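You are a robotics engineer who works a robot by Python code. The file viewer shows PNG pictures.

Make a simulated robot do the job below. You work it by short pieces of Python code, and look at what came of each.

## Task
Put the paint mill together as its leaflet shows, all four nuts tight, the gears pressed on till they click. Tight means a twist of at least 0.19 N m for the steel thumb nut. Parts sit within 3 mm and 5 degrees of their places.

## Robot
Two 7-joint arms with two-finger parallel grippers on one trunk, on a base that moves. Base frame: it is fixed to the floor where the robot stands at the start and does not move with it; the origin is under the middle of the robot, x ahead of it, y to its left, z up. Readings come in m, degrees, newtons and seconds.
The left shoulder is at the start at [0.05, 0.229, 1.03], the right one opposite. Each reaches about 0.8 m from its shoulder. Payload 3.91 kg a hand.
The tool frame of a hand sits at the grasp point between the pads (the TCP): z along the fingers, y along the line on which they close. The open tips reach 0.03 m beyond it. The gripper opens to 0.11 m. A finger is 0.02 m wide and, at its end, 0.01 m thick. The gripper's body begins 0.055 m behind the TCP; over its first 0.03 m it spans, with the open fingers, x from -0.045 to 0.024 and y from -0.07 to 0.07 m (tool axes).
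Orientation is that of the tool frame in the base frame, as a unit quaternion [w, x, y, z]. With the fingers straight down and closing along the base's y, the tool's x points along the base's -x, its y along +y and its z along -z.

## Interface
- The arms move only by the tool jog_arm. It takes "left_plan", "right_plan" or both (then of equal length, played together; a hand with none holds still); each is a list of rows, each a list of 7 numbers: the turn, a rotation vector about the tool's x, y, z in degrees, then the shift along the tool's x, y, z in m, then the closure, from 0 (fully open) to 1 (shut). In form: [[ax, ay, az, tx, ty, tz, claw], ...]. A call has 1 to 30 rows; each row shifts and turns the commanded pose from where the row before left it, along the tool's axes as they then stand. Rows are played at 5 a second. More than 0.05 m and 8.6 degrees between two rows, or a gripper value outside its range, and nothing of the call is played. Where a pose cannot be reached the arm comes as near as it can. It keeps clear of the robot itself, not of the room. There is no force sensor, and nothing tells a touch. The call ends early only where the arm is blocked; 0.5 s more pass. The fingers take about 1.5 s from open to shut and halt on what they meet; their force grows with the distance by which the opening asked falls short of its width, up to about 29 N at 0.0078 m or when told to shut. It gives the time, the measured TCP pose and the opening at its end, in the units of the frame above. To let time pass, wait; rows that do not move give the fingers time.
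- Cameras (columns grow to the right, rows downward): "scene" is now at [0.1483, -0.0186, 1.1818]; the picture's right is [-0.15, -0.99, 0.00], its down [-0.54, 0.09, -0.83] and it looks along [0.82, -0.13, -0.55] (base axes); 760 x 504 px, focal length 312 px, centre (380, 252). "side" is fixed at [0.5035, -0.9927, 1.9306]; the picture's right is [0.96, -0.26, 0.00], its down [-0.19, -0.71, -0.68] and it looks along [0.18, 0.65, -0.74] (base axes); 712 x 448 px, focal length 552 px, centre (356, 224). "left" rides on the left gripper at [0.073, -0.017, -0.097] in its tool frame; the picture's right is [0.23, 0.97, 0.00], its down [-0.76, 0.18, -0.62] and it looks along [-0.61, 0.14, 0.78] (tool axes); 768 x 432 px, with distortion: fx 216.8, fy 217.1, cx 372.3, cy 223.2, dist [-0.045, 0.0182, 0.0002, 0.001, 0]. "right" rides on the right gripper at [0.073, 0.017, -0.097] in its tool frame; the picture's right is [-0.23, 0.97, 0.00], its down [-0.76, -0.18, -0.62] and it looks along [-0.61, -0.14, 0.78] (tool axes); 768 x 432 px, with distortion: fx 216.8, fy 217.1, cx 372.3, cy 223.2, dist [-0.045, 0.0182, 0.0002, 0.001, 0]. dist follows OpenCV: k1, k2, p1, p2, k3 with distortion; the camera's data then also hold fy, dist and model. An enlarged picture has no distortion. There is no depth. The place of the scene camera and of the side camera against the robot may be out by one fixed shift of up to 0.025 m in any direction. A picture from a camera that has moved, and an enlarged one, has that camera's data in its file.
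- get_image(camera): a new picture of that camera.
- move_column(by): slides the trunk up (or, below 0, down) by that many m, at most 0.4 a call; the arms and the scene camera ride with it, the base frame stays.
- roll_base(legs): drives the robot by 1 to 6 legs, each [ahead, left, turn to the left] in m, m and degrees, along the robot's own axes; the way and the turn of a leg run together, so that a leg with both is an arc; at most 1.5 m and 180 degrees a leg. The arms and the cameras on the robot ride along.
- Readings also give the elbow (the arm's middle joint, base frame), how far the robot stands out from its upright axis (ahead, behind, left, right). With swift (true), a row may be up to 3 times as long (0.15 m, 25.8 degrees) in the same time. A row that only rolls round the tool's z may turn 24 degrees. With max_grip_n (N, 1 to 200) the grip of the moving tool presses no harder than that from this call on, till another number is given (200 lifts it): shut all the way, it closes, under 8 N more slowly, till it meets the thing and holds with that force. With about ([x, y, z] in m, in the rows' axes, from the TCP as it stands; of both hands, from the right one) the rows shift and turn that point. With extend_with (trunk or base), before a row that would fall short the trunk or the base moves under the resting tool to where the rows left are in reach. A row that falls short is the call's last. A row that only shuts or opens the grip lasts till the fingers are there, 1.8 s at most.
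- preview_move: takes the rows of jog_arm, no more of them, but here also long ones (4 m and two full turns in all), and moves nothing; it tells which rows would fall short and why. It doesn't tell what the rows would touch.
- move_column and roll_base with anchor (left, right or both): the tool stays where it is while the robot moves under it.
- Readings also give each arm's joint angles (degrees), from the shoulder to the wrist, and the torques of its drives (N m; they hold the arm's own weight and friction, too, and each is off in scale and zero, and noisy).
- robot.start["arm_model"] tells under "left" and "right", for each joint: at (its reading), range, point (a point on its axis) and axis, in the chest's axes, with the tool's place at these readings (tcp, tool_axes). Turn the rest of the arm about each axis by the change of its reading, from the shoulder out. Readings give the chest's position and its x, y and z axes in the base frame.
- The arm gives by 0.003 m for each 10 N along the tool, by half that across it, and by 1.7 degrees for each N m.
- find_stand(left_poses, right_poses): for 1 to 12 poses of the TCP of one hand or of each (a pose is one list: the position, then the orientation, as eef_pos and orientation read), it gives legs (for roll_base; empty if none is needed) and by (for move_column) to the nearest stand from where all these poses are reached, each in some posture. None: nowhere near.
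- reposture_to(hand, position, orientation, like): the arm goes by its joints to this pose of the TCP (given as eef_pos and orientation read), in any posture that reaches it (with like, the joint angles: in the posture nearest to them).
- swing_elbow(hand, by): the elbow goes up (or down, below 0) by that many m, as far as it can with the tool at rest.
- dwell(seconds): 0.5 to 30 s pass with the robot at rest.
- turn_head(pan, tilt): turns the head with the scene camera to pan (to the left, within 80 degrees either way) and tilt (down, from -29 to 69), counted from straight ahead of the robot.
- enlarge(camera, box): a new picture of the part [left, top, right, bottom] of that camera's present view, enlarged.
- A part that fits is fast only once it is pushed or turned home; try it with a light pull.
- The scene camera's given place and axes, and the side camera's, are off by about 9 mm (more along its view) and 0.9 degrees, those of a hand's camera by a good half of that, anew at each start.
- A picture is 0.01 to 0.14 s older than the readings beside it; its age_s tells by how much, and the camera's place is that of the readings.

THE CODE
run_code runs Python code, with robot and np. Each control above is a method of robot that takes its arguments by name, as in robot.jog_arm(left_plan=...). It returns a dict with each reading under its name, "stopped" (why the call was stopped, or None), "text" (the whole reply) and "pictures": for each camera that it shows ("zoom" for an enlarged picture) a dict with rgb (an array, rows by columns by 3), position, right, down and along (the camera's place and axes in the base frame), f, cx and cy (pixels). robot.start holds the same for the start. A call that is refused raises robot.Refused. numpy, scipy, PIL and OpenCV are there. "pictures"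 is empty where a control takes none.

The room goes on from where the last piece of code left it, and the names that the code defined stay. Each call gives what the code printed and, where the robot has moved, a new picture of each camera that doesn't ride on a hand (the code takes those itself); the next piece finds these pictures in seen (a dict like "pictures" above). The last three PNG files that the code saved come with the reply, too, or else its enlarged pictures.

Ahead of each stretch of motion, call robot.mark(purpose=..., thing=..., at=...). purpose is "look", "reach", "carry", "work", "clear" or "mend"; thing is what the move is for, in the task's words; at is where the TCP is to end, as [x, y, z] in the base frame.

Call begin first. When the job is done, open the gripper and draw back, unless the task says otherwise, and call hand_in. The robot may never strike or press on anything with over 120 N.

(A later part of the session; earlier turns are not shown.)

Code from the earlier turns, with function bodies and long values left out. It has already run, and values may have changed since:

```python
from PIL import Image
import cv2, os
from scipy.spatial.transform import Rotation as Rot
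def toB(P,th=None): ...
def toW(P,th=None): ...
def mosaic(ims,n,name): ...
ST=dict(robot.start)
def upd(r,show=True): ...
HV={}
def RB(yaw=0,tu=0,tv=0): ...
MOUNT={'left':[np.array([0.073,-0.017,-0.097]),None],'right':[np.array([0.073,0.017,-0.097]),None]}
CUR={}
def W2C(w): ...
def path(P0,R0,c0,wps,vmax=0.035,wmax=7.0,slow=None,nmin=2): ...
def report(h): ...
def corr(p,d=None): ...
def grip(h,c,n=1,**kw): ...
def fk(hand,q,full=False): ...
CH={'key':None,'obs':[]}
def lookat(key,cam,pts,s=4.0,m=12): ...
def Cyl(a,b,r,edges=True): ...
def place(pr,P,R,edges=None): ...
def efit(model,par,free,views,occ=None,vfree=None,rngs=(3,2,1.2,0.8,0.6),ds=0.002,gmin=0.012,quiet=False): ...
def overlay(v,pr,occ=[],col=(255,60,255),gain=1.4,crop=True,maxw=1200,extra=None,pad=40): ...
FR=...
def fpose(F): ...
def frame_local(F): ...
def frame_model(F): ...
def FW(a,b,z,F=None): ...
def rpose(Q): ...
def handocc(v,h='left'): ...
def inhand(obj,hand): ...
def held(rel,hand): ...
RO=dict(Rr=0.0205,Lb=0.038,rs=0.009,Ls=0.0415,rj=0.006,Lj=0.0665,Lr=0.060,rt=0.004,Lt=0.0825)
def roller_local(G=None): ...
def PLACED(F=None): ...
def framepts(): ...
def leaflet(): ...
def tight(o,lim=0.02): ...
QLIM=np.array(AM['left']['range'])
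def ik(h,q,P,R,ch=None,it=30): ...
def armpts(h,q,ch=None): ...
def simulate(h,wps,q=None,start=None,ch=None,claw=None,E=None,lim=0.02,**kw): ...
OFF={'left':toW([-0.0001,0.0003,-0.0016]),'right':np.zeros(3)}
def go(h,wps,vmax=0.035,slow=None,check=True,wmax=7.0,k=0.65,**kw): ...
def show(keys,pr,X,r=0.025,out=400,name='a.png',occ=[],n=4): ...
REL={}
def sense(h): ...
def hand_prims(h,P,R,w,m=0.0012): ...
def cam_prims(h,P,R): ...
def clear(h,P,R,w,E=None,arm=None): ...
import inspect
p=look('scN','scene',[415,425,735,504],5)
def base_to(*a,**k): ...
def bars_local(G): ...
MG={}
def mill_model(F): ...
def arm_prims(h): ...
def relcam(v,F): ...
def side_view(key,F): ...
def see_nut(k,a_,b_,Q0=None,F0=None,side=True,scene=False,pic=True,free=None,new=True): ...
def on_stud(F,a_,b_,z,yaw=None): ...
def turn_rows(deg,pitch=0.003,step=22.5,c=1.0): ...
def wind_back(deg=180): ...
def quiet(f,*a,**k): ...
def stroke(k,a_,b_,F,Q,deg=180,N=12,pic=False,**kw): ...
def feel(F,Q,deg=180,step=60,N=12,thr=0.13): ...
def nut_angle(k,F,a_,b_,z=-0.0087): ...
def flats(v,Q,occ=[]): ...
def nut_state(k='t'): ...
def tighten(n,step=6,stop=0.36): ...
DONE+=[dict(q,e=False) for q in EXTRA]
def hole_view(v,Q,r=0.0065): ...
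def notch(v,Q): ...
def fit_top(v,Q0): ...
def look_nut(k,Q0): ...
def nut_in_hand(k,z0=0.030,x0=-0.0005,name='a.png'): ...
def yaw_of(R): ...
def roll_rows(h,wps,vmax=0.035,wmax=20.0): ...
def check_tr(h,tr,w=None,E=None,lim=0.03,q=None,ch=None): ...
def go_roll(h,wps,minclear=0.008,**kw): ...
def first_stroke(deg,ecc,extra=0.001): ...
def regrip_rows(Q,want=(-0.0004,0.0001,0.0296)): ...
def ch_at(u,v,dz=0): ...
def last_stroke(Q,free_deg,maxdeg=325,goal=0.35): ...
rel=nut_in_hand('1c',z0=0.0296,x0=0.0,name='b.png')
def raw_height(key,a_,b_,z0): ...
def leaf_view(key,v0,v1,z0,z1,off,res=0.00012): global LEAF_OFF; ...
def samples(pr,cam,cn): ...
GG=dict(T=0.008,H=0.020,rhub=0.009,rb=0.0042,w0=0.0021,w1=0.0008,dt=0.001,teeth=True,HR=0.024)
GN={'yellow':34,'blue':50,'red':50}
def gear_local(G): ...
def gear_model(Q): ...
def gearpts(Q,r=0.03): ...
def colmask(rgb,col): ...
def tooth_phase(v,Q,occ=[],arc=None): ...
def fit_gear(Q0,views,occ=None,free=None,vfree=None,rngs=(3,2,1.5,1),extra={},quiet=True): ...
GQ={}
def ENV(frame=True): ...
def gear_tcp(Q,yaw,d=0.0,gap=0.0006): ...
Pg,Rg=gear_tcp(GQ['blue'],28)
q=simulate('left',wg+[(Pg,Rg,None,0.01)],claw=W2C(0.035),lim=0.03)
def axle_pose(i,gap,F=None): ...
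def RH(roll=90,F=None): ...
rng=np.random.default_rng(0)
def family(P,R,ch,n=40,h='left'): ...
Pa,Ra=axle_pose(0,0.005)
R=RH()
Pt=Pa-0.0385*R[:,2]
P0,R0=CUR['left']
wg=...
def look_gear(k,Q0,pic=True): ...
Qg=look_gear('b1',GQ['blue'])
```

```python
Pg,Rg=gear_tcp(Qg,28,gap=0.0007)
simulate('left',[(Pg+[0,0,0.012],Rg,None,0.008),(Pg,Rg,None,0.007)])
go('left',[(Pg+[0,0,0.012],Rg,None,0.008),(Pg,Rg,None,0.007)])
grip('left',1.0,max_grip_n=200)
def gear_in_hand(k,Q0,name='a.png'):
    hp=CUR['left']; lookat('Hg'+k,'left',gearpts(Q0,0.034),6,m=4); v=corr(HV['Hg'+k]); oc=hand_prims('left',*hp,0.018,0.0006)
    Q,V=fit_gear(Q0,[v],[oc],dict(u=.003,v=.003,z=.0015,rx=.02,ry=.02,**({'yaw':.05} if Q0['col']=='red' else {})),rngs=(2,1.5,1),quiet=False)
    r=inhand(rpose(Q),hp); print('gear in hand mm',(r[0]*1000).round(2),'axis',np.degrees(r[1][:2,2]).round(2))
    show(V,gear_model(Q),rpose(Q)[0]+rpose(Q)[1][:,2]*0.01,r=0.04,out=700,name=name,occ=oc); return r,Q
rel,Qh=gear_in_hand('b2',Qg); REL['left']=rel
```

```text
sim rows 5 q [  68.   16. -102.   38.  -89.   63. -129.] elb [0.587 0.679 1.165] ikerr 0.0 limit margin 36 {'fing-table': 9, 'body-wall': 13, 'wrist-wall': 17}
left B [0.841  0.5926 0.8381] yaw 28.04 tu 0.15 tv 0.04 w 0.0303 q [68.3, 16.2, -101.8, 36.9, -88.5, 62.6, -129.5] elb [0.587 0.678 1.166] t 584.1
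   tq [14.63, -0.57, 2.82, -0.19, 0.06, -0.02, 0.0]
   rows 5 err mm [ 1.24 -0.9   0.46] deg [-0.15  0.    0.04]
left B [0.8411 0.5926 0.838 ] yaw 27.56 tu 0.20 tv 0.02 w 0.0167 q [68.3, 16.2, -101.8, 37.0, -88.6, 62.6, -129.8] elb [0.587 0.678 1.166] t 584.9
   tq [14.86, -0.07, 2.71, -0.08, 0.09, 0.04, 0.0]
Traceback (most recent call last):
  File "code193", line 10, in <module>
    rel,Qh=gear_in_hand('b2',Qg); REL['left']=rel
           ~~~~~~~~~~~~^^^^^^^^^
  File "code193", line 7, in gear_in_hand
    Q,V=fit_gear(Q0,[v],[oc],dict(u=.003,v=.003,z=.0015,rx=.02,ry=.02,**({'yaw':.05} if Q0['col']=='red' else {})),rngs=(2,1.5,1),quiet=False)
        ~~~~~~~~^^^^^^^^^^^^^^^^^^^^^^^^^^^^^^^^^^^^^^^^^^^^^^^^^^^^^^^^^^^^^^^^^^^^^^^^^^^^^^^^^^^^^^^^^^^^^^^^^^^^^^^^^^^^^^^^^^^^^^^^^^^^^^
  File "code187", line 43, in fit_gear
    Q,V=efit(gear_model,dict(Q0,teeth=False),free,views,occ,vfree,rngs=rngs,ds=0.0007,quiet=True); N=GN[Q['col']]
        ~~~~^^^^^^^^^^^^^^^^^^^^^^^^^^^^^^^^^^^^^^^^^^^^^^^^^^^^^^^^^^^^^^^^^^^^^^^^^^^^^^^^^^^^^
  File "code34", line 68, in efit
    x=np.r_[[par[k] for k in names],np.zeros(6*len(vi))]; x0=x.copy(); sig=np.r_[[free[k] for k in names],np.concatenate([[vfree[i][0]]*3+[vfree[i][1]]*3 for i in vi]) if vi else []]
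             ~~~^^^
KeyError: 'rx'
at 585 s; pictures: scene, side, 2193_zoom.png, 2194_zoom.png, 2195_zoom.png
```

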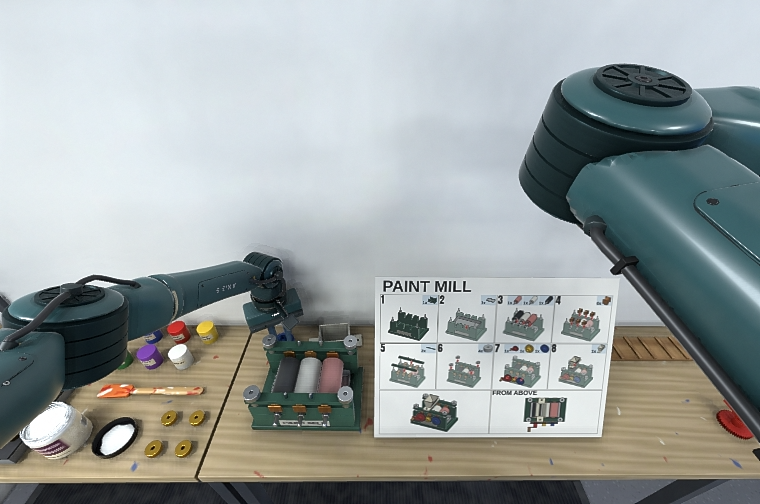

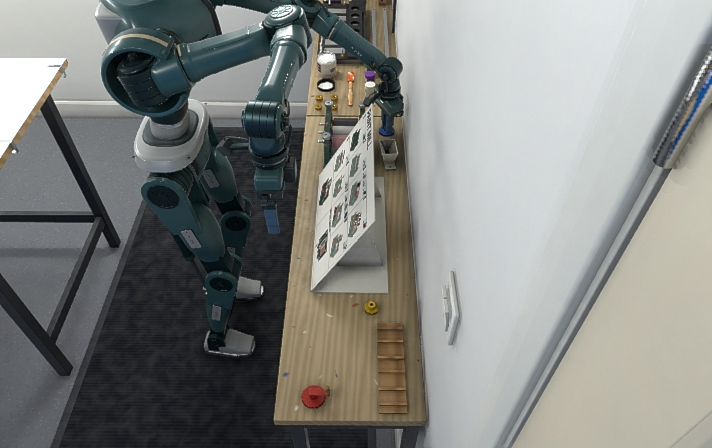

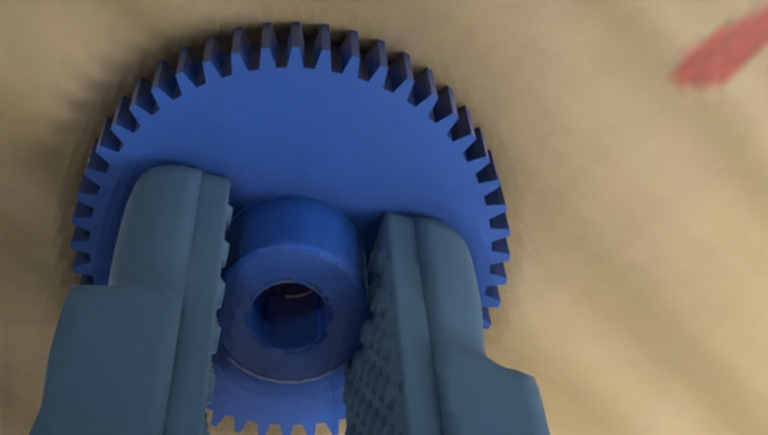

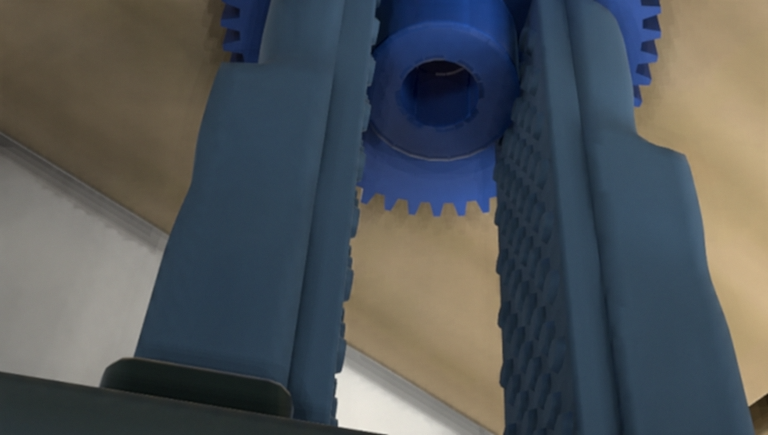

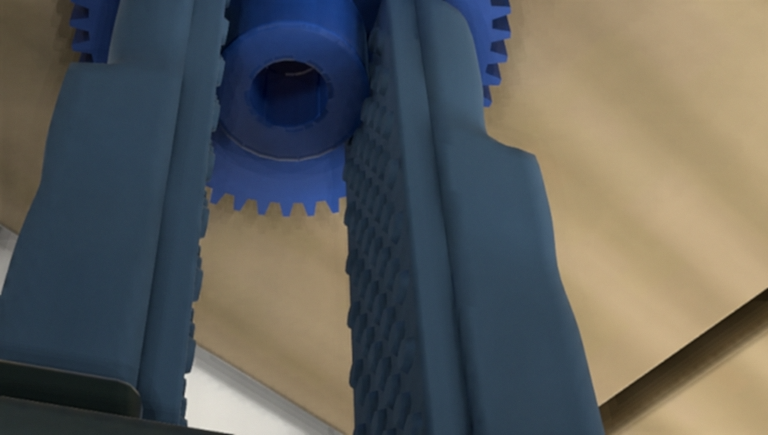

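```python
_rpose0=rpose
def rpose(Q):
    if 'R0' in Q: return toW([Q['u'],Q['v'],Q['z']]),Q['R0']@Rot.from_rotvec([Q.get('ex',0),Q.get('ey',0),Q.get('ez',0)]).as_matrix()
    return _rpose0(Q)
def GQof(P,R,col,ph=0.0): b=toB(P); return dict(col=col,u=b[0],v=b[1],z=b[2],R0=R,ex=0.0,ey=0.0,ez=0.0,ph=ph)
def gear_in_hand(k,Q0,name='a.png'):
    hp=CUR['left']; Q0=GQof(*rpose(Q0),Q0['col'],Q0['ph']); lookat('Hg'+k,'left',gearpts(Q0,0.034),6,m=4); v=corr(HV['Hg'+k]); oc=hand_prims('left',*hp,0.018,0.0006)
    Q,V=fit_gear(Q0,[v],[oc],dict(u=.003,v=.003,z=.0015,ex=.02,ey=.02,**({'ez':.05} if Q0['col']=='red' else {})),rngs=(2,1.5,1),quiet=False)
    r=inhand(rpose(Q),hp); print('gear in hand mm',(r[0]*1000).round(2),'axis',np.degrees(r[1][:2,2]).round(2))
    show(V,gear_model(Q),rpose(Q)[0]+rpose(Q)[1][:,2]*0.01,r=0.04,out=700,name=name,occ=oc); return r,Q
rel,Qh=gear_in_hand('b2',Qg); REL['left']=rel; GH=dict(col='blue',ph=Qh['ph'])
P0,R0=CUR['left']
wl=[(P0+toW([-0.002,0,0.04]),R0,None,0.02),(P0+toW([-0.01,0,0.14]),RB(30),None),(toW([0.74,0.57,0.995]),RB(45),None)]
q=simulate('left',wl,lim=0.03)
```

```text
phases [(np.float64(3.2), np.float64(0.67), 32)]
u 841.27±0.29  v 592.53±0.26  z 799.25±0.57  ex -0.53±8.42  ey -5.99±8.71  ph 55.20±4.01 | n [340] med mm 0.034
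gear in hand mm [-0.18 -0.01 38.76] axis [ 0.36 -0.  ]
sim rows 9 q [  87.   40. -104.   94.  -93.   75.  -80.] elb [0.556 0.794 1.265] ikerr 0.0 limit margin 38 {'body-wall': 12, 'wrist-wall': 16, 'fing-table': 18, 'cam-frame': 26, 'fing-hopper': 29, 'fore-wall': 29}
at 585 s; pictures: a.png
```

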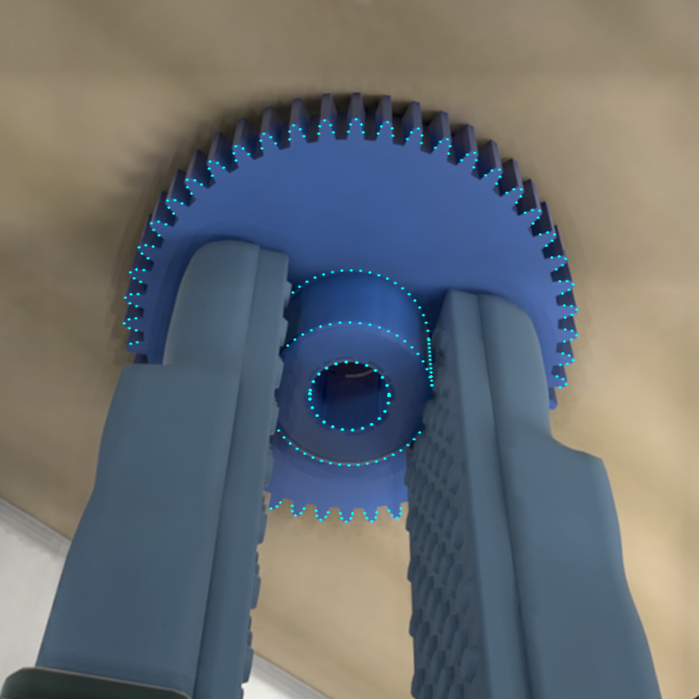

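```python
def gear_t(i,gap,roll=90,F=None):
    """hand pose that puts the held gear on axle i's line, its back face gap short of the shoulder"""
    F=F or FR; Pa,Ra=axle_pose(i,gap,F); R=RH(roll,F); ax=R@REL['left'][1][:,2]; D=Rot.align_vectors([Ra[:,2]],[ax])[0].as_matrix(); R=D@R
    return Pa-R@REL['left'][0],R
def joint_path(q0,q1,ch,n=11,w=0.018,show=True,E=None):
    worst={}; E=E or ENV()
    for s in np.linspace(0,1,n):
        qq=q0+(q1-q0)*s; t,R=fk('left',qq); P=ch[0]+ch[1]@t; R=ch[1]@R
        for k,v in clear('left',P,R,w,E,armpts('left',qq,ch)).items(): worst[k]=min(worst.get(k,9),v)
        if show: print('  ',round(s,1),toB(P+0.04*R[:,2]).round(3),toB(R[:,2]).round(2),'cam',toB(P+R@MOUNT['left'][0]).round(2))
    print(tight(worst,0.06))
ch=ch_at(0.08,0.30); Pt,Rt=gear_t(-1,0.06); print(toB(Pt))
for like in([40,36,-102,81,-61,-73,-135],[15,34,-63,81,-82,-53,-142],[15,34,-63,81,98,53,38]):
    q1,e=ik('left',like,Pt,Rt,ch,it=80); print(q1.round(0),e,toB(armpts('left',q1,ch)[1]).round(2)); joint_path(q,q1,ch)
```

```text
[0.5428 0.4624 0.8662]
[  37.   34. -103.   85.  -61.  -78. -141.] 1.6240936553280072e-05 [0.29 0.68 1.06]
   0.0 [0.562 0.487 0.957] [-0. -0. -1.] cam [0.52 0.42 1.09]
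   0.1 [0.563 0.429 0.926] [ 0.03 -0.24 -0.97] cam [0.51 0.4  1.07]
   0.2 [0.565 0.378 0.908] [ 0.09 -0.46 -0.88] cam [0.51 0.39 1.05]
   0.3 [0.571 0.336 0.901] [ 0.17 -0.63 -0.76] cam [0.5  0.37 1.03]
   0.4 [0.582 0.309 0.9  ] [ 0.29 -0.74 -0.61] cam [0.49 0.36 1.02]
   0.5 [0.595 0.298 0.901] [ 0.44 -0.78 -0.46] cam [0.49 0.36 1.  ]
   0.6 [0.608 0.304 0.901] [ 0.59 -0.74 -0.32] cam [0.48 0.36 0.98]
   0.7 [0.618 0.327 0.897] [ 0.75 -0.63 -0.2 ] cam [0.48 0.36 0.96]
   0.8 [0.619 0.363 0.89 ] [ 0.88 -0.47 -0.11] cam [0.47 0.36 0.93]
   0.9 [0.608 0.409 0.879] [ 0.97 -0.26 -0.05] cam [0.46 0.38 0.91]
   1.0 [0.583 0.462 0.866] [ 1.   -0.02  0.  ] cam [0.44 0.39 0.88]
{'fing-frame': 41, 'fing-table': 49, 'fing-leaflet': 51, 'body-table': 59}
[  11.   31.  -64.   85.  -82.  -57. -148.] 9.619118390702397e-09 [0.19 0.67 1.02]
   0.0 [0.562 0.487 0.957] [-0. -0. -1.] cam [0.52 0.42 1.09]
   0.1 [0.563 0.423 0.928] [ 0.04 -0.25 -0.97] cam [0.51 0.4  1.07]
   0.2 [0.565 0.366 0.912] [ 0.09 -0.47 -0.88] cam [0.5  0.38 1.06]
   0.3 [0.57  0.32  0.908] [ 0.16 -0.65 -0.75] cam [0.49 0.36 1.04]
   0.4 [0.578 0.288 0.91 ] [ 0.27 -0.76 -0.58] cam [0.49 0.35 1.02]
   0.5 [0.591 0.275 0.915] [ 0.41 -0.81 -0.42] cam [0.48 0.34 1.  ]
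   0.6 [0.604 0.28  0.918] [ 0.57 -0.78 -0.26] cam [0.48 0.34 0.98]
   0.7 [0.615 0.304 0.915] [ 0.73 -0.67 -0.14] cam [0.47 0.34 0.96]
   0.8 [0.618 0.345 0.905] [ 0.86 -0.5  -0.06] cam [0.47 0.35 0.94]
   0.9 [0.609 0.399 0.888] [ 0.96 -0.28 -0.01] cam [0.46 0.37 0.91]
   1.0 [0.583 0.462 0.866] [ 1.   -0.02  0.  ] cam [0.44 0.39 0.88]
{'fing-frame': 41, 'fing-table': 49, 'fing-leaflet': 57}
[ 11.  31. -64.  85.  98.  57.  32.] 9.619118224168943e-09 [0.19 0.67 1.02]
   0.0 [0.562 0.487 0.957] [-0. -0. -1.] cam [0.52 0.42 1.09]
   0.1 [0.484 0.418 0.94 ] [-0.31 -0.27 -0.91] cam [0.51 0.39 1.09]
   0.2 [0.423 0.355 0.96 ] [-0.53 -0.52 -0.67] cam [0.51 0.36 1.09]
   0.3 [0.39  0.304 1.004] [-0.62 -0.72 -0.33] cam [0.52 0.35 1.08]
   0.4 [0.39  0.272 1.057] [-0.55 -0.84  0.05] cam [0.53 0.35 1.05]
   0.5 [0.421 0.263 1.1  ] [-0.33 -0.86  0.39] cam [0.53 0.35 1.02]
   0.6 [0.473 0.277 1.119] [-0.01 -0.79  0.61] cam [0.52 0.35 0.99]
   0.7 [0.531 0.311 1.103] [ 0.36 -0.65  0.67] cam [0.5  0.35 0.96]
   0.8 [0.578 0.358 1.051] [ 0.69 -0.44  0.58] cam [0.48 0.36 0.93]
   0.9 [0.599 0.412 0.968] [ 0.92 -0.22  0.33] cam [0.46 0.37 0.91]
   1.0 [0.583 0.462 0.866] [ 1.   -0.02  0.  ] cam [0.44 0.39 0.88]
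{'fing-table': 49, 'fing-frame': 54}
at 585 s; pictures: none, as the robot has not moved
```

```python
robot.mark(purpose='carry',thing='blue gear',at=[float(x) for x in gear_t(-1,0.0)[0]])
OFF['left']=np.zeros(3)
go('left',wl)
base_to(0.07,0.30); sense('left'); report('left')
def quat(R): x,y,z,w=Rot.from_matrix(R).as_quat(); return [float(w),float(x),float(y),float(z)]
def repost(P,R,like):
    r=upd(robot.reposture_to(hand='left',position=[float(x) for x in P],orientation=quat(R),like=[float(x) for x in like]),False)
    OFF['left']=np.zeros(3); CH['key']=None; sense('left'); report('left'); print(r.get('stopped')); return r
Pt,Rt=gear_t(-1,0.07); q1,e=ik('left',[33,34,-96,85,-64,-75,-142],Pt,Rt,it=80); print(q1.round(0),e)
joint_path(np.array(ST['left_joint angles']),q1,(CH['P'],CH['R']))
```

```text
left B [0.7379 0.5709 0.9963] yaw 45.26 tu -0.31 tv 0.21 w 0.0167 q [88.3, 40.1, -104.8, 94.7, -93.0, 74.3, -79.6] elb [0.555 0.795 1.27 ] t 587.3
   tq [12.6, -0.8, 5.63, 0.25, 0.16, 0.09, -0.01]
   rows 9 err mm [-2.14  0.94  1.34] deg [ 0.24 -0.29  0.26]
base [0.0731 0.3075] -15.5 t 589.4
left B [0.5515 0.4922 0.9955] yaw 44.97 tu -0.24 tv 0.15 w 0.0167 q [88.2, 40.1, -104.8, 94.6, -93.0, 74.3, -79.7] elb [0.371 0.717 1.268] t 589.4
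   tq [12.54, -1.1, 5.81, 0.14, 0.16, 0.08, 0.01]
[  33.   34.  -96.   85.  -64.  -76. -143.] 2.3478318289527067e-08
   0.0 [0.552 0.492 0.955] [ 0.  0. -1.] cam [0.51 0.43 1.09]
   0.1 [0.552 0.433 0.925] [ 0.03 -0.24 -0.97] cam [0.5  0.41 1.07]
   0.2 [0.554 0.38  0.908] [ 0.09 -0.46 -0.88] cam [0.49 0.39 1.05]
   0.3 [0.56  0.338 0.901] [ 0.17 -0.63 -0.75] cam [0.49 0.38 1.03]
   0.4 [0.57  0.309 0.901] [ 0.28 -0.75 -0.6 ] cam [0.48 0.37 1.02]
   0.5 [0.583 0.297 0.904] [ 0.43 -0.79 -0.44] cam [0.47 0.36 1.  ]
   0.6 [0.596 0.302 0.905] [ 0.58 -0.75 -0.3 ] cam [0.47 0.36 0.98]
   0.7 [0.606 0.324 0.902] [ 0.74 -0.65 -0.18] cam [0.46 0.36 0.96]
   0.8 [0.608 0.361 0.894] [ 0.87 -0.48 -0.09] cam [0.46 0.36 0.93]
   0.9 [0.598 0.408 0.881] [ 0.96 -0.26 -0.04] cam [0.45 0.37 0.91]
   1.0 [0.573 0.462 0.866] [ 1.   -0.02  0.  ] cam [0.43 0.39 0.88]
{'fing-table': 51, 'fing-frame': 51}
at 589 s; pictures: scene, side
```

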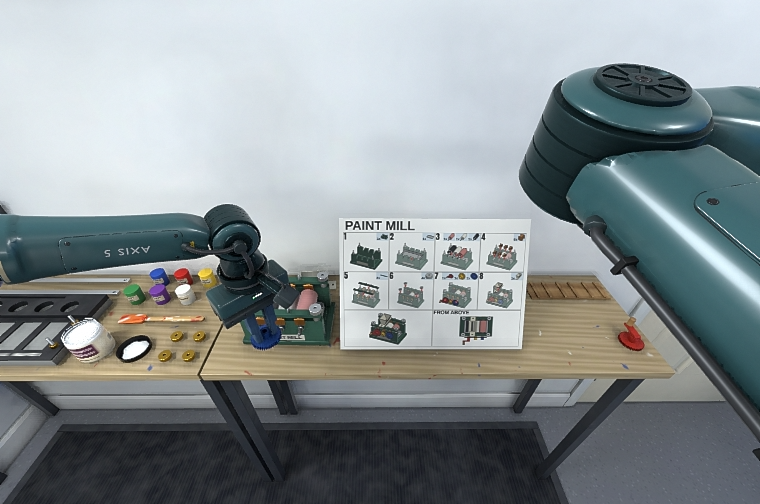

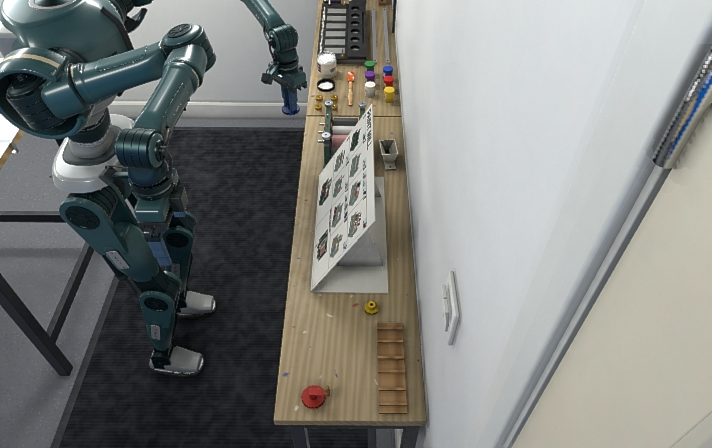

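```python
repost(Pt,Rt,q1)
p=robot.get_image(camera='left')['pictures']['left']; Image.fromarray(p['rgb']).resize((1536,864),Image.LANCZOS).save('a.png')
print(RO); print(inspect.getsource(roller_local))
```

```text
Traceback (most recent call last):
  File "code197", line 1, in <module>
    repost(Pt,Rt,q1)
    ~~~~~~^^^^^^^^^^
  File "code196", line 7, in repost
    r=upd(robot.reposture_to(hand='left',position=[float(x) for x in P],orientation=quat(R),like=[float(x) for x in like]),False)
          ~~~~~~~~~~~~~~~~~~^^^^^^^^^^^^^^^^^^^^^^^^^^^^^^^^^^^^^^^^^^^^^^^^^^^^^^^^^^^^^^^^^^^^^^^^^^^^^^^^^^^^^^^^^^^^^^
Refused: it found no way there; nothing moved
at 589 s; pictures: scene, side
```

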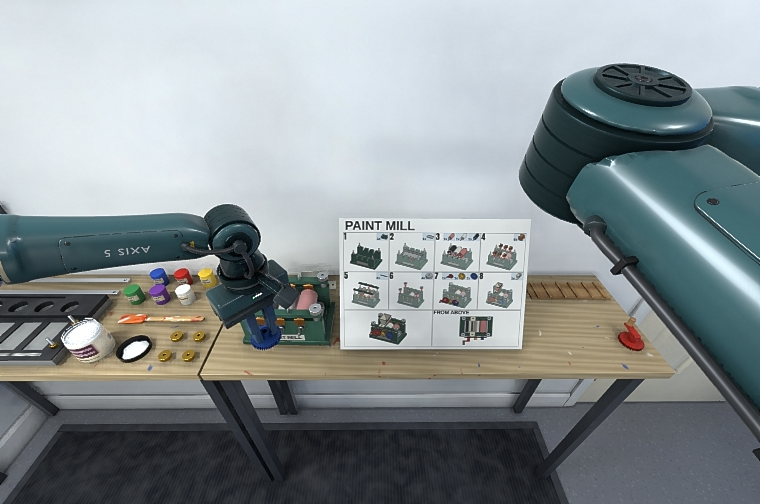

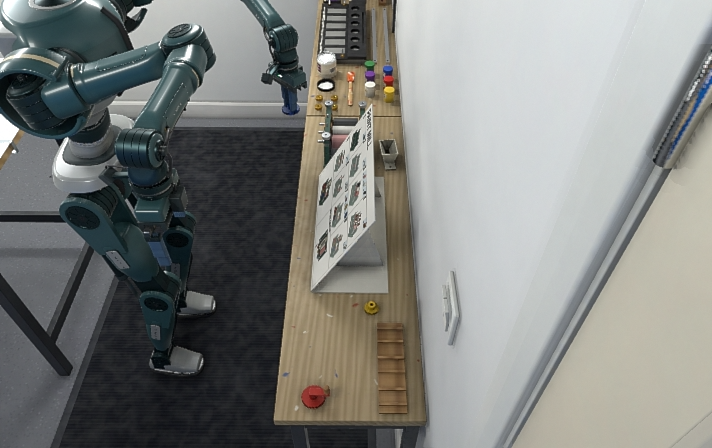

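```python
P0,R0=CUR['left']
def pv(wps,**k):
    rows,tr=path(P0,R0,1.0,wps,wmax=8.2,**k); t=robot.preview_move(left_plan=rows[:30])['text']; return len(rows),t
for roll in(90,45,135,0,180):
    P,R=gear_t(-1,0.07,roll); print(roll,pv([(P,R,None)]))
print(robot.find_stand(left_poses=[[*map(float,Pt),*quat(Rt)]])['text'])
```

```text
90 (13, 'left hand would fall short: row 7, 8, 9, 10, 11, 12, 13 (row 7: joint 5 at its end (1 is at the shoulder); short by 0.011 m and 8.0 degrees; another posture of the arm reaches the last pose; with extend_with the robot looks for a place from which the rows are in reach)')
45 (12, 'left hand would fall short: row 6, 7, 8, 9, 10, 11, 12 (row 6: joint 5 at its end (1 is at the shoulder); short by 0.004 m and 2.0 degrees; another posture of the arm reaches the last pose; with extend_with the robot looks for a place from which the rows are in reach)')
135 (16, 'every row is in reach')
0 (13, 'left hand would fall short: row 8, 9, 10, 11, 12, 13 (row 8: joint 3, 5 at its end (1 is at the shoulder); short by 0.006 m and 5.0 degrees; another posture of the arm reaches the last pose; with extend_with the robot looks for a place from which the rows are in reach)')
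180 (20, 'every row is in reach')
legs: []
by: 0.0
at 589 s; pictures: scene, side
```

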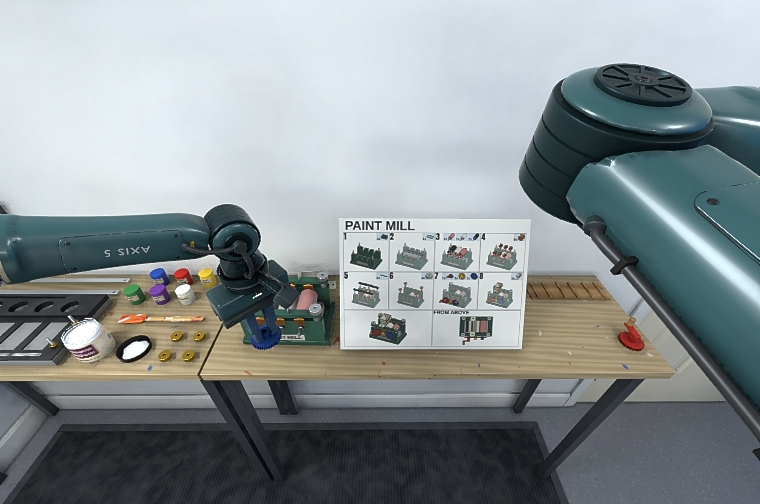

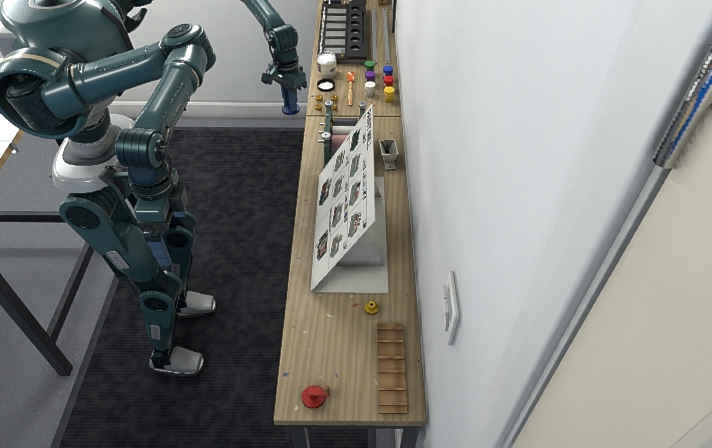

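```python
def trace(wps,q=None,start=None,ch=None,every=2,**k):
    P0,R0=start or CUR['left']; rows,tr=path(P0,R0,1.0,wps,wmax=8.2,**k); q=np.array(ST['left_joint angles']) if q is None else q; worst={}; E=ENV()
    for i,(P,R,c) in enumerate(tr):
        q,e=ik('left',q,P,R,ch)
        for k_,v in clear('left',P,R,0.018,E,armpts('left',q,ch)).items(): worst[k_]=min(worst.get(k_,9),v)
        if i%every==0 or i==len(tr)-1: print('  ',i,q.round(0),round(e*1000,1),toB(P).round(3),toB(R[:,2]).round(2))
    print(tight(worst,0.05)); return q
P,R=gear_t(-1,0.05,135); trace([(P,R,None)])
P,R=gear_t(-1,0.05,90)
for mid in(RB(90,35,40),RB(90,50,40),RB(100,45,50),RB(110,30,50)):
    wps=[(toW([0.55,0.44,0.93]),mid,None),(P,R,None)]; print(pv(wps)); trace(wps,every=3)
```

```text
0 [  87.   42. -105.   97.  -95.   71.  -77.] 0.0 [0.552 0.491 0.991] [ 0.05 -0.04 -1.  ]
   2 [  83.   48. -104.  104. -106.   57.  -63.] 0.0 [0.552 0.487 0.973] [ 0.22 -0.18 -0.96]
   4 [  76.   53. -103.  109. -124.   44.  -44.] 0.0 [0.552 0.483 0.956] [ 0.41 -0.28 -0.87]
   6 [  64.   56.  -97.  111. -152.   37.  -19.] 0.0 [0.552 0.479 0.939] [ 0.59 -0.33 -0.74]
   8 [   9.   40.  -37.  110. -164.   39.  -42.] 0.0 [0.552 0.475 0.922] [ 0.74 -0.33 -0.58]
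   10 [  -8.   14.  -13.  105. -164.   27.  -67.] 0.0 [0.552 0.471 0.905] [ 0.87 -0.28 -0.4 ]
   12 [ -12.    4.   -9.   97. -164.    7.  -70.] 0.0 [0.553 0.467 0.887] [ 0.96 -0.19 -0.21]
   14 [ -11.   -3.   -7.   85. -164.  -14.  -67.] 0.0 [0.553 0.463 0.87 ] [ 1.   -0.05 -0.03]
   15 [ -10.   -5.   -7.   82. -164.  -19.  -66.] 0.0 [0.553 0.462 0.866] [ 1.   -0.02  0.  ]
{'fing-frame': 44, 'fing-table': 47}
(16, "left hand would fall short: row 15, 16 (row 15: the arm would meet the robot's body; short by 0.011 m and 8.0 degrees; another posture of the arm reaches the last pose; with extend_with the robot looks for a place from which the rows are in reach)")
   0 [  87.   41. -104.   96.  -94.   71.  -77.] 0.0 [0.551 0.486 0.991] [ 0.03 -0.05 -1.  ]
   3 [  78.   48. -101.  103. -103.   48.  -63.] 0.0 [0.55  0.456 0.964] [ 0.23 -0.34 -0.91]
   6 [  64.   53.  -96.  105. -128.   25.  -39.] 0.0 [0.55  0.441 0.938] [ 0.46 -0.54 -0.71]
   9 [  11.   39.  -41.  107. -164.   31.  -46.] 0.0 [0.55  0.441 0.912] [ 0.74 -0.44 -0.52]
   12 [ -12.    0.   -8.   98. -164.   13. -101.] 0.0 [0.551 0.448 0.887] [ 0.94 -0.21 -0.26]
   15 [ -10.   -5.   -7.   82. -164.  -18. -111.] 0.0 [0.553 0.462 0.866] [ 1.   -0.02  0.  ]
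{'fing-frame': 44, 'fing-table': 49}
(18, 'every row is in reach')
   0 [  87.   42. -104.   96.  -93.   71.  -79.] 0.0 [0.551 0.486 0.991] [ 0.02 -0.06 -1.  ]
   3 [ 77.  49. -99.  99. -92.  48. -77.] 0.0 [0.55  0.459 0.967] [ 0.16 -0.41 -0.9 ]
   6 [ 63.  54. -94.  99. -83.  23. -86.] 0.0 [0.55  0.443 0.943] [ 0.32 -0.67 -0.67]
   9 [  64.   53. -108.  100.  -68.   -8. -101.] 0.0 [0.55 0.44 0.92] [ 0.55 -0.68 -0.47]
   12 [  66.   43. -124.  101.  -47.  -47. -124.] 0.0 [0.551 0.443 0.898] [ 0.83 -0.44 -0.35]
   15 [  55.   33. -121.   91.  -48.  -75. -133.] 0.0 [0.552 0.454 0.876] [ 0.98 -0.15 -0.13]
   17 [  49.   28. -120.   82.  -49.  -85. -134.] 0.0 [0.553 0.462 0.866] [ 1.   -0.02  0.  ]
{'fing-frame': 44, 'fing-table': 49}
(18, 'every row is in reach')
   0 [  87.   42. -104.   96.  -93.   71.  -78.] 0.0 [0.551 0.487 0.992] [ 0.03 -0.06 -1.  ]
   3 [  78.   49. -100.  101.  -97.   49.  -71.] 0.0 [0.55  0.461 0.971] [ 0.19 -0.37 -0.91]
   6 [  67.   54.  -98.  103. -104.   22.  -63.] 0.0 [0.55  0.445 0.949] [ 0.38 -0.61 -0.7 ]
   9 [  34.   53.  -70.  101. -130.    8.  -50.] 0.0 [0.55  0.44  0.926] [ 0.59 -0.67 -0.45]
   12 [  -3.   25.  -25.  102. -164.   17.  -66.] 0.0 [0.551 0.443 0.903] [ 0.84 -0.42 -0.33]
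   15 [ -12.   -0.   -9.   92. -164.   -3. -103.] 0.0 [0.552 0.454 0.878] [ 0.98 -0.15 -0.13]
   17 [ -10.   -5.   -7.   82. -164.  -18. -111.] 0.0 [0.553 0.462 0.866] [ 1.   -0.02  0.  ]
{'fing-frame': 44, 'fing-table': 49}
(17, "left hand would fall short: row 14, 15, 16, 17 (row 14: the arm would meet the robot's body; short by 0.005 m and 4.0 degrees; another posture of the arm reaches the last pose; with extend_with the robot looks for a place from which the rows are in reach)")
   0 [  87.   41. -104.   96.  -94.   71.  -77.] 0.0 [0.551 0.486 0.992] [ 0.03 -0.05 -1.  ]
   3 [  80.   48. -102.  104. -104.   51.  -57.] 0.0 [0.55  0.46  0.972] [ 0.23 -0.3  -0.92]
   6 [  67.   53.  -97.  108. -132.   32.  -27.] 0.0 [0.55  0.444 0.95 ] [ 0.47 -0.46 -0.75]
   9 [  21.   46.  -54.  108. -164.   30.  -17.] 0.0 [0.55  0.44  0.926] [ 0.7  -0.46 -0.54]
   12 [ -11.   -0.   -7.  103. -164.   23.  -92.] 0.0 [0.551 0.445 0.9  ] [ 0.91 -0.24 -0.34]
   15 [ -11.   -5.   -6.   86. -164.  -13. -109.] 0.0 [0.552 0.459 0.871] [ 1.   -0.04 -0.05]
   16 [ -10.   -5.   -7.   82. -164.  -18. -111.] 0.0 [0.553 0.462 0.866] [ 1.   -0.02  0.  ]
{'fing-frame': 44, 'fing-table': 49}
at 589 s; pictures: scene, side
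```

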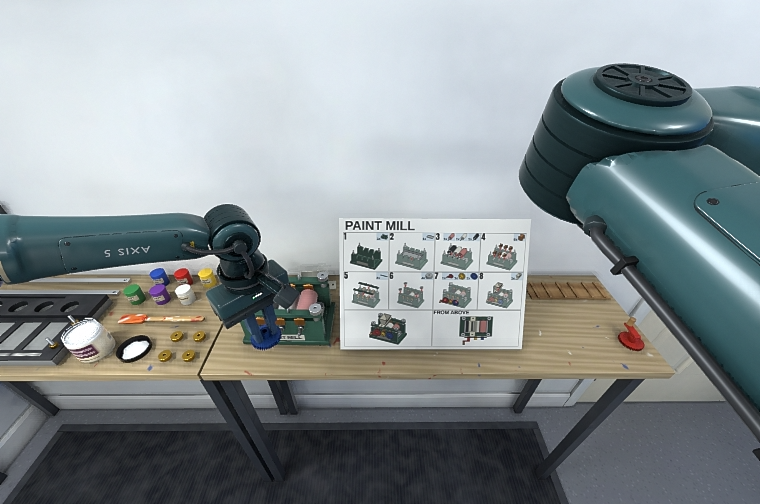

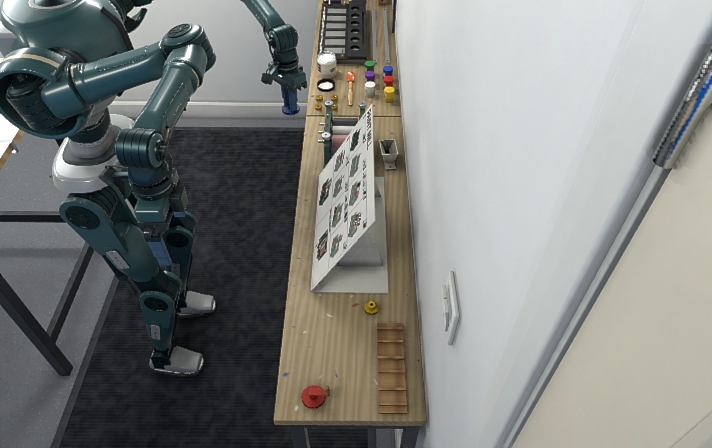

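```python
P,R=gear_t(-1,0.045,90)
wps=[(toW([0.55,0.44,0.93]),RB(90,50,40),None),(P,R,None)]
go('left',wps,wmax=8.2)
p=robot.get_image(camera='left')['pictures']['left']; Image.fromarray(p['rgb']).resize((1536,864),Image.LANCZOS).save('a.png')
print(RO); print(toB(CUR['left'][1].T).round(3))
```

```text
left B [0.5571 0.4622 0.8653] yaw 90.15 tu 0.85 tv 90.09 w 0.0167 q [48.0, 28.5, -117.2, 81.4, -50.2, -83.5, -134.7] elb [0.323 0.664 1.084] t 593.6
   tq [9.36, -0.29, 3.28, 2.17, -1.2, -0.83, 0.08]
   rows 18 err mm [-0.61 -0.02 -0.84] deg [-0.16 -0.05  0.19]
{'Rr': 0.02057043221222791, 'Lb': 0.03733320194534628, 'rs': 0.009, 'Ls': 0.0415, 'rj': 0.005966423471120619, 'Lj': 0.06612577121294262, 'Lr': 0.059860017257017235, 'rt': 0.00386342707333987, 'Lt': 0.0811085303437793}
[[-0.015 -1.     0.003]
 [ 0.002 -0.003 -1.   ]
 [ 1.    -0.015  0.002]]
at 594 s; pictures: scene, side, a.png
```

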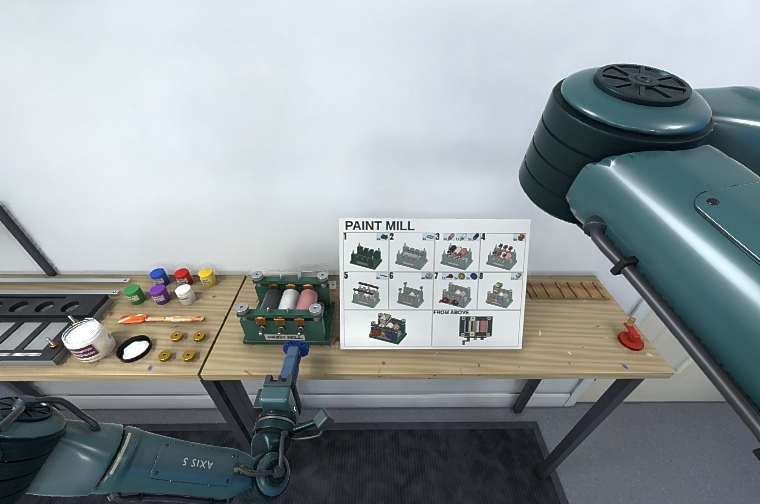

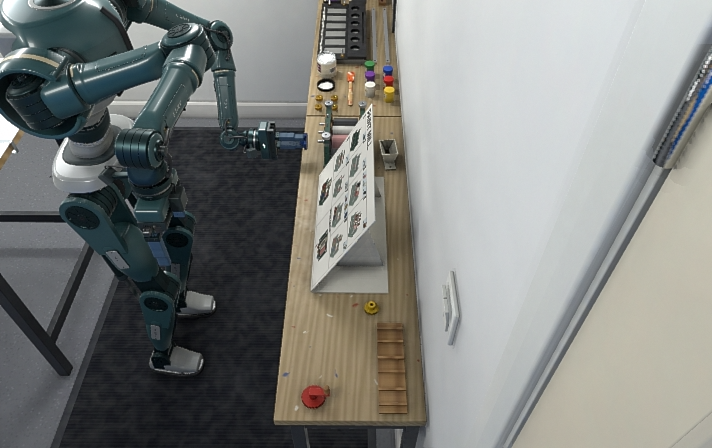

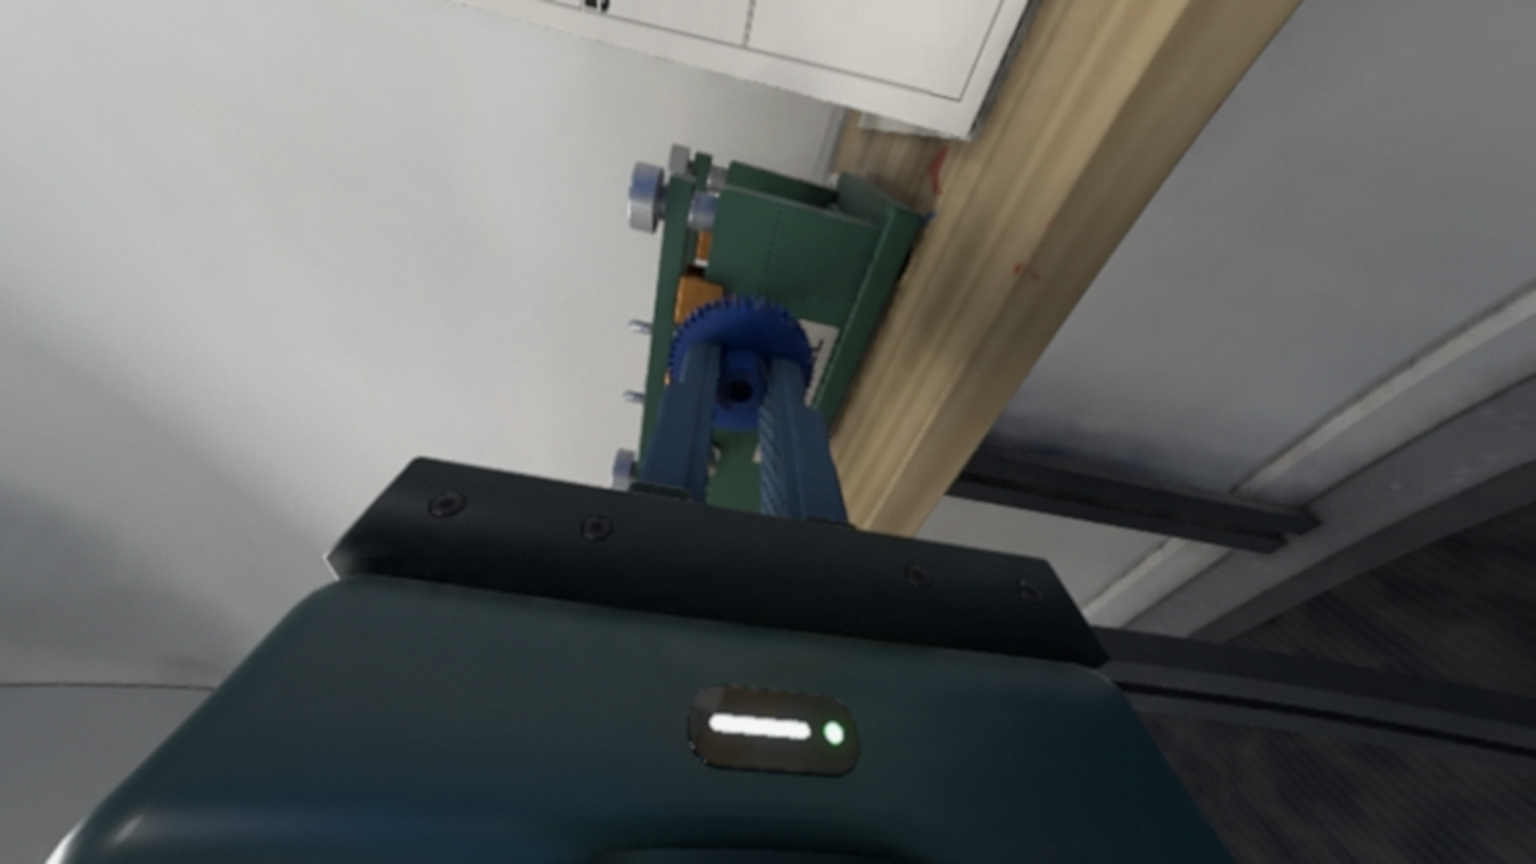

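```python
AX={f'{n}{i}':0.0 for n in 'abz' for i in 'RML'}; AXN={-1:'R',0:'M',1:'L'}
def axle_c(i,G=None):
    G={**AX,**(G or {})}; n=AXN[i]; return np.array([-0.0662+G['a'+n],i*0.042+G['b'+n],0.0668+G['z'+n]])
def axles_local(G):
    out=[]
    for i in(-1,0,1):
        c=axle_c(i,G); out+=[Cyl(c+[-0.0140,0,0],c,0.004),Cyl(c+[0.0005,0,0],c+[0.008,0,0],0.006),Cyl(c+[-0.0150,0,0],c+[-0.0149,0,0],0.003)]
    return out
NUTS=[Cyl([a_*0.052,b_*0.078,0.1098],[a_*0.052,b_*0.078,0.1198],0.0128,False) for a_ in(-1,1) for b_ in(-1,1)]
FIX=[]   # gears on the mill, in frame coordinates
def full_model(F): G={**MG,**F}; return place(frame_local(G)+bars_local(G)+axles_local(G),*fpose(F))
def INNER2(F): return place([q for k,q in enumerate(DONE[:30]) if not(k<12 and k%4 in(2,3))]+NUTS+FIX,*fpose(F),False)
hp=CUR['left']; Qh=GQof(*held(REL['left'],hp),**GH)
def gear_occ(Q): return place([Cyl([0,0,-0.0005],[0,0,0.0085],GN[Q['col']]*0.0005+0.002),Cyl([0,0,0],[0,0,0.03 if Q['col']=='red' else 0.021],0.01)]+([dict(q) for q in gear_local({**GG,**Q})[2:]] if Q['col']=='red' else []),*rpose(Q),False)
FP=framepts()+[FW(-0.14,b_,z_) for b_ in(-.08,.08) for z_ in(0.03,0.1)]
lookat('Ha1','left',FP,4); lookat('Sa1','scene',FP,6,m=4); lookat('Da1','side',FP,6,m=2)
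v=corr(HV['Ha1']); o2=hand_prims('left',*hp,0.018,0.002)+cam_prims('left',*hp)+arm_prims('left')+gear_occ(Qh); L=leaflet()
views=[v,corr(HV['Sa1']),side_view('Da1',FR),corr(HV['Saxles']),side_view('Daxles',FR),corr(HV['Sfull'])]
occ=[handocc(v)+gear_occ(Qh),o2,o2+L,[],L,[]]; occ=[x+INNER2(FR) for x in occ]
F,V=efit(mill_model,FR,dict(u=.003,v=.003,z=.002,yaw=.004),views[:1],occ[:1],rngs=(4,3,2,1.5,1,0.7),ds=0.0015)
V=[v]
for w_,o_,sg in zip([corr(HV['Sa1']),side_view('Da1',F),corr(HV['Saxles']),side_view('Daxles',F),corr(HV['Sfull'])],occ[1:],[(0.002,0.004),(0.0002,0.001)]*3):
    V.append(efit(mill_model,F,{},[w_],[o_],{0:sg},rngs=(5,4,3,2.5,2,1.5,1,0.7) if sg[0]>0.001 else (1.5,1,0.7),ds=0.0015,quiet=True)[1][0])
G,V=efit(full_model,{**F,**AX},{**dict(u=.001,v=.001,z=.001,yaw=.002),**{k:0.0007 for k in AX}},V,occ,{i:(0.0007,0.001) for i in range(1,6)},rngs=(1.5,1,0.7,0.5,0.5),ds=0.001)
mosaic([overlay(V[i],full_model(G),occ[i],maxw=800) for i in(0,1,2,3)],2,'a.png')
```

```text
u 709.57±0.21  v 504.05±0.04  z 800.06±0.05  yaw -8.51±0.80 | n [910] med mm 0.105
u 709.59±0.16  v 504.06±0.04  z 800.06±0.04  yaw -8.40±0.32  aR -0.02±0.07  aM -0.53±0.09  aL 0.00±0.09  bR -0.52±0.07  bM 0.38±0.08  bL -0.44±0.09  zR -1.33±0.15  zM -1.11±0.17  zL -1.25±0.16 | n [1315, 3412, 1412, 3469, 1403, 3122] med mm 0.17
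  view 1 [0.   0.02 0.01] [ 0.22 -0.06  0.13]
  view 2 [ 0.01  0.01 -0.02] [-0.19 -0.81  0.54]
  view 3 [ 0.01 -0.01  0.02] [ 0.01 -0.18  0.  ]
  view 4 [ 0.01  0.01 -0.01] [-0.15 -0.76  0.44]
  view 5 [0.01 0.01 0.02] [ 0.11 -0.14  0.14]
at 594 s; pictures: a.png
```

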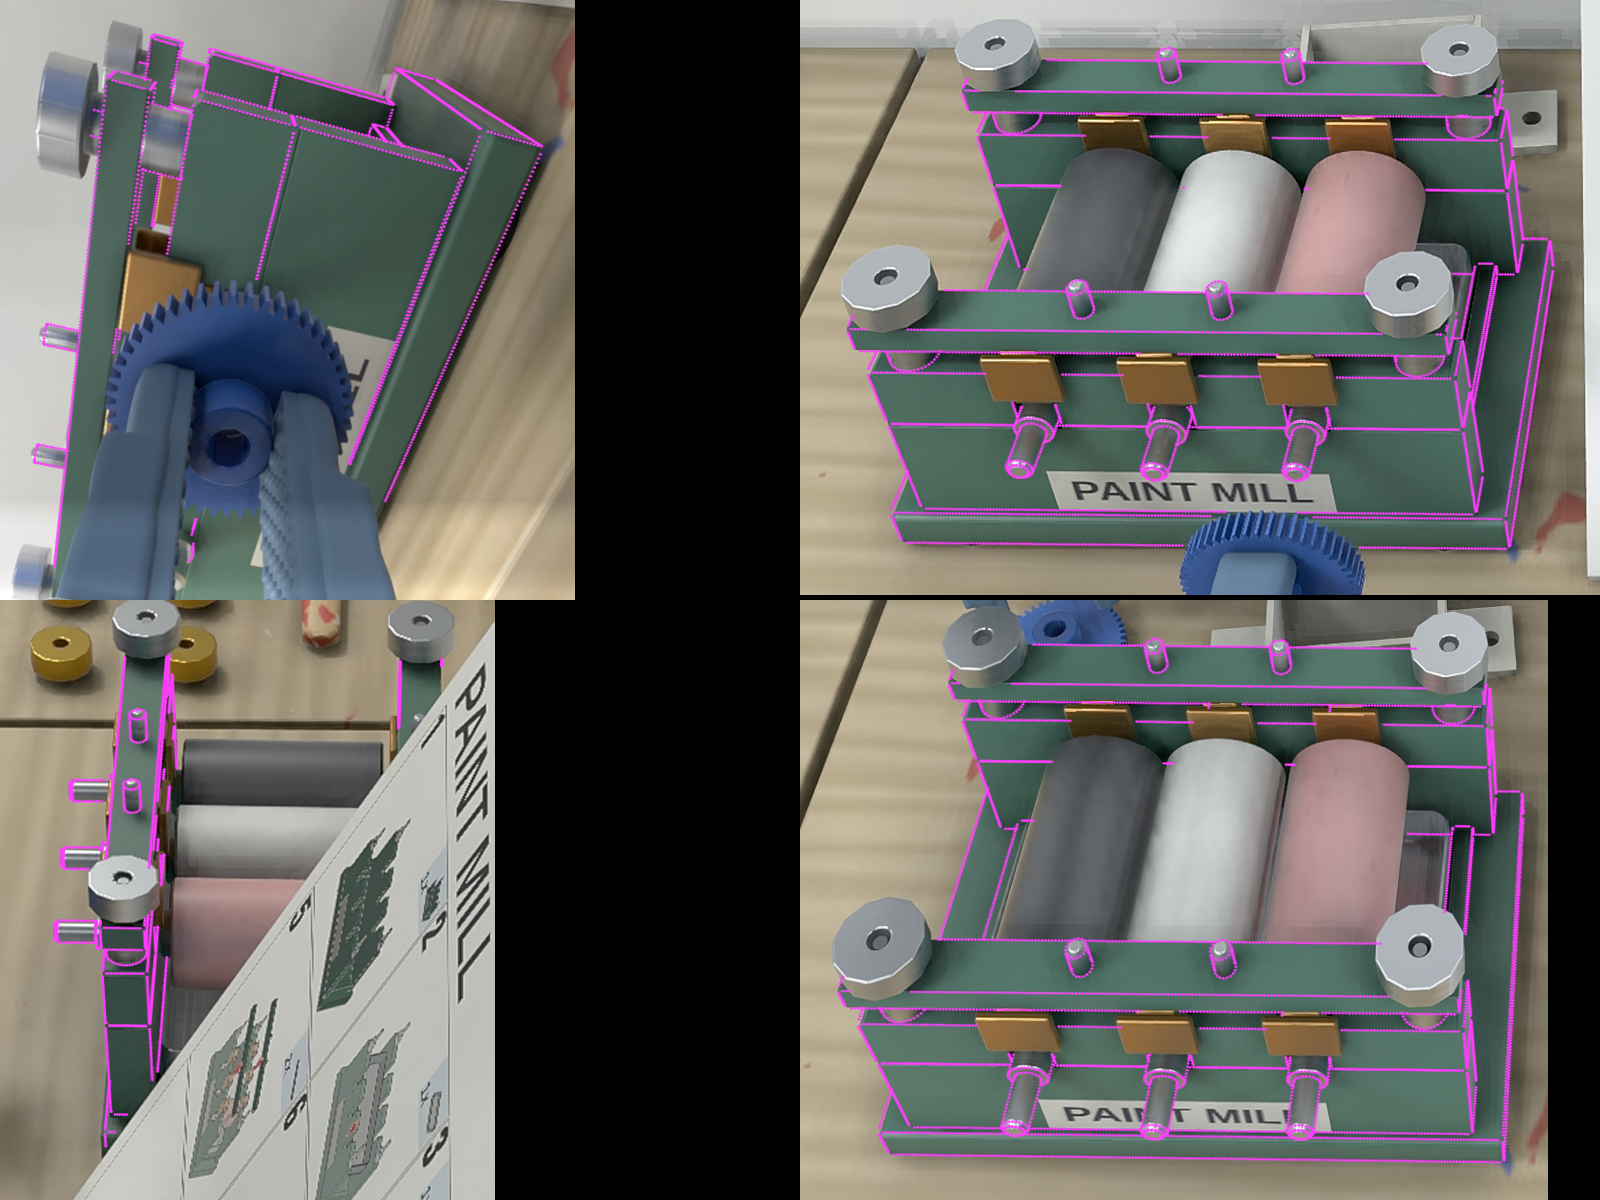

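```python
Fa={k:G[k] for k in FR}; X=FW(-0.072,-0.042,0.066,Fa)
show([V[1],V[2],V[3]],full_model(G),X,r=0.016,out=520,name='t1.png',occ=INNER2(Fa))
show([V[1],V[2],V[3]],[],X,r=0.016,out=520,name='t2.png')
ims=[Image.open(f).copy() for f in('t1.png','t2.png')]; [os.remove(f) for f in('t1.png','t2.png')]; mosaic(ims,1,'a.png')
```

```text
at 594 s; pictures: a.png
```

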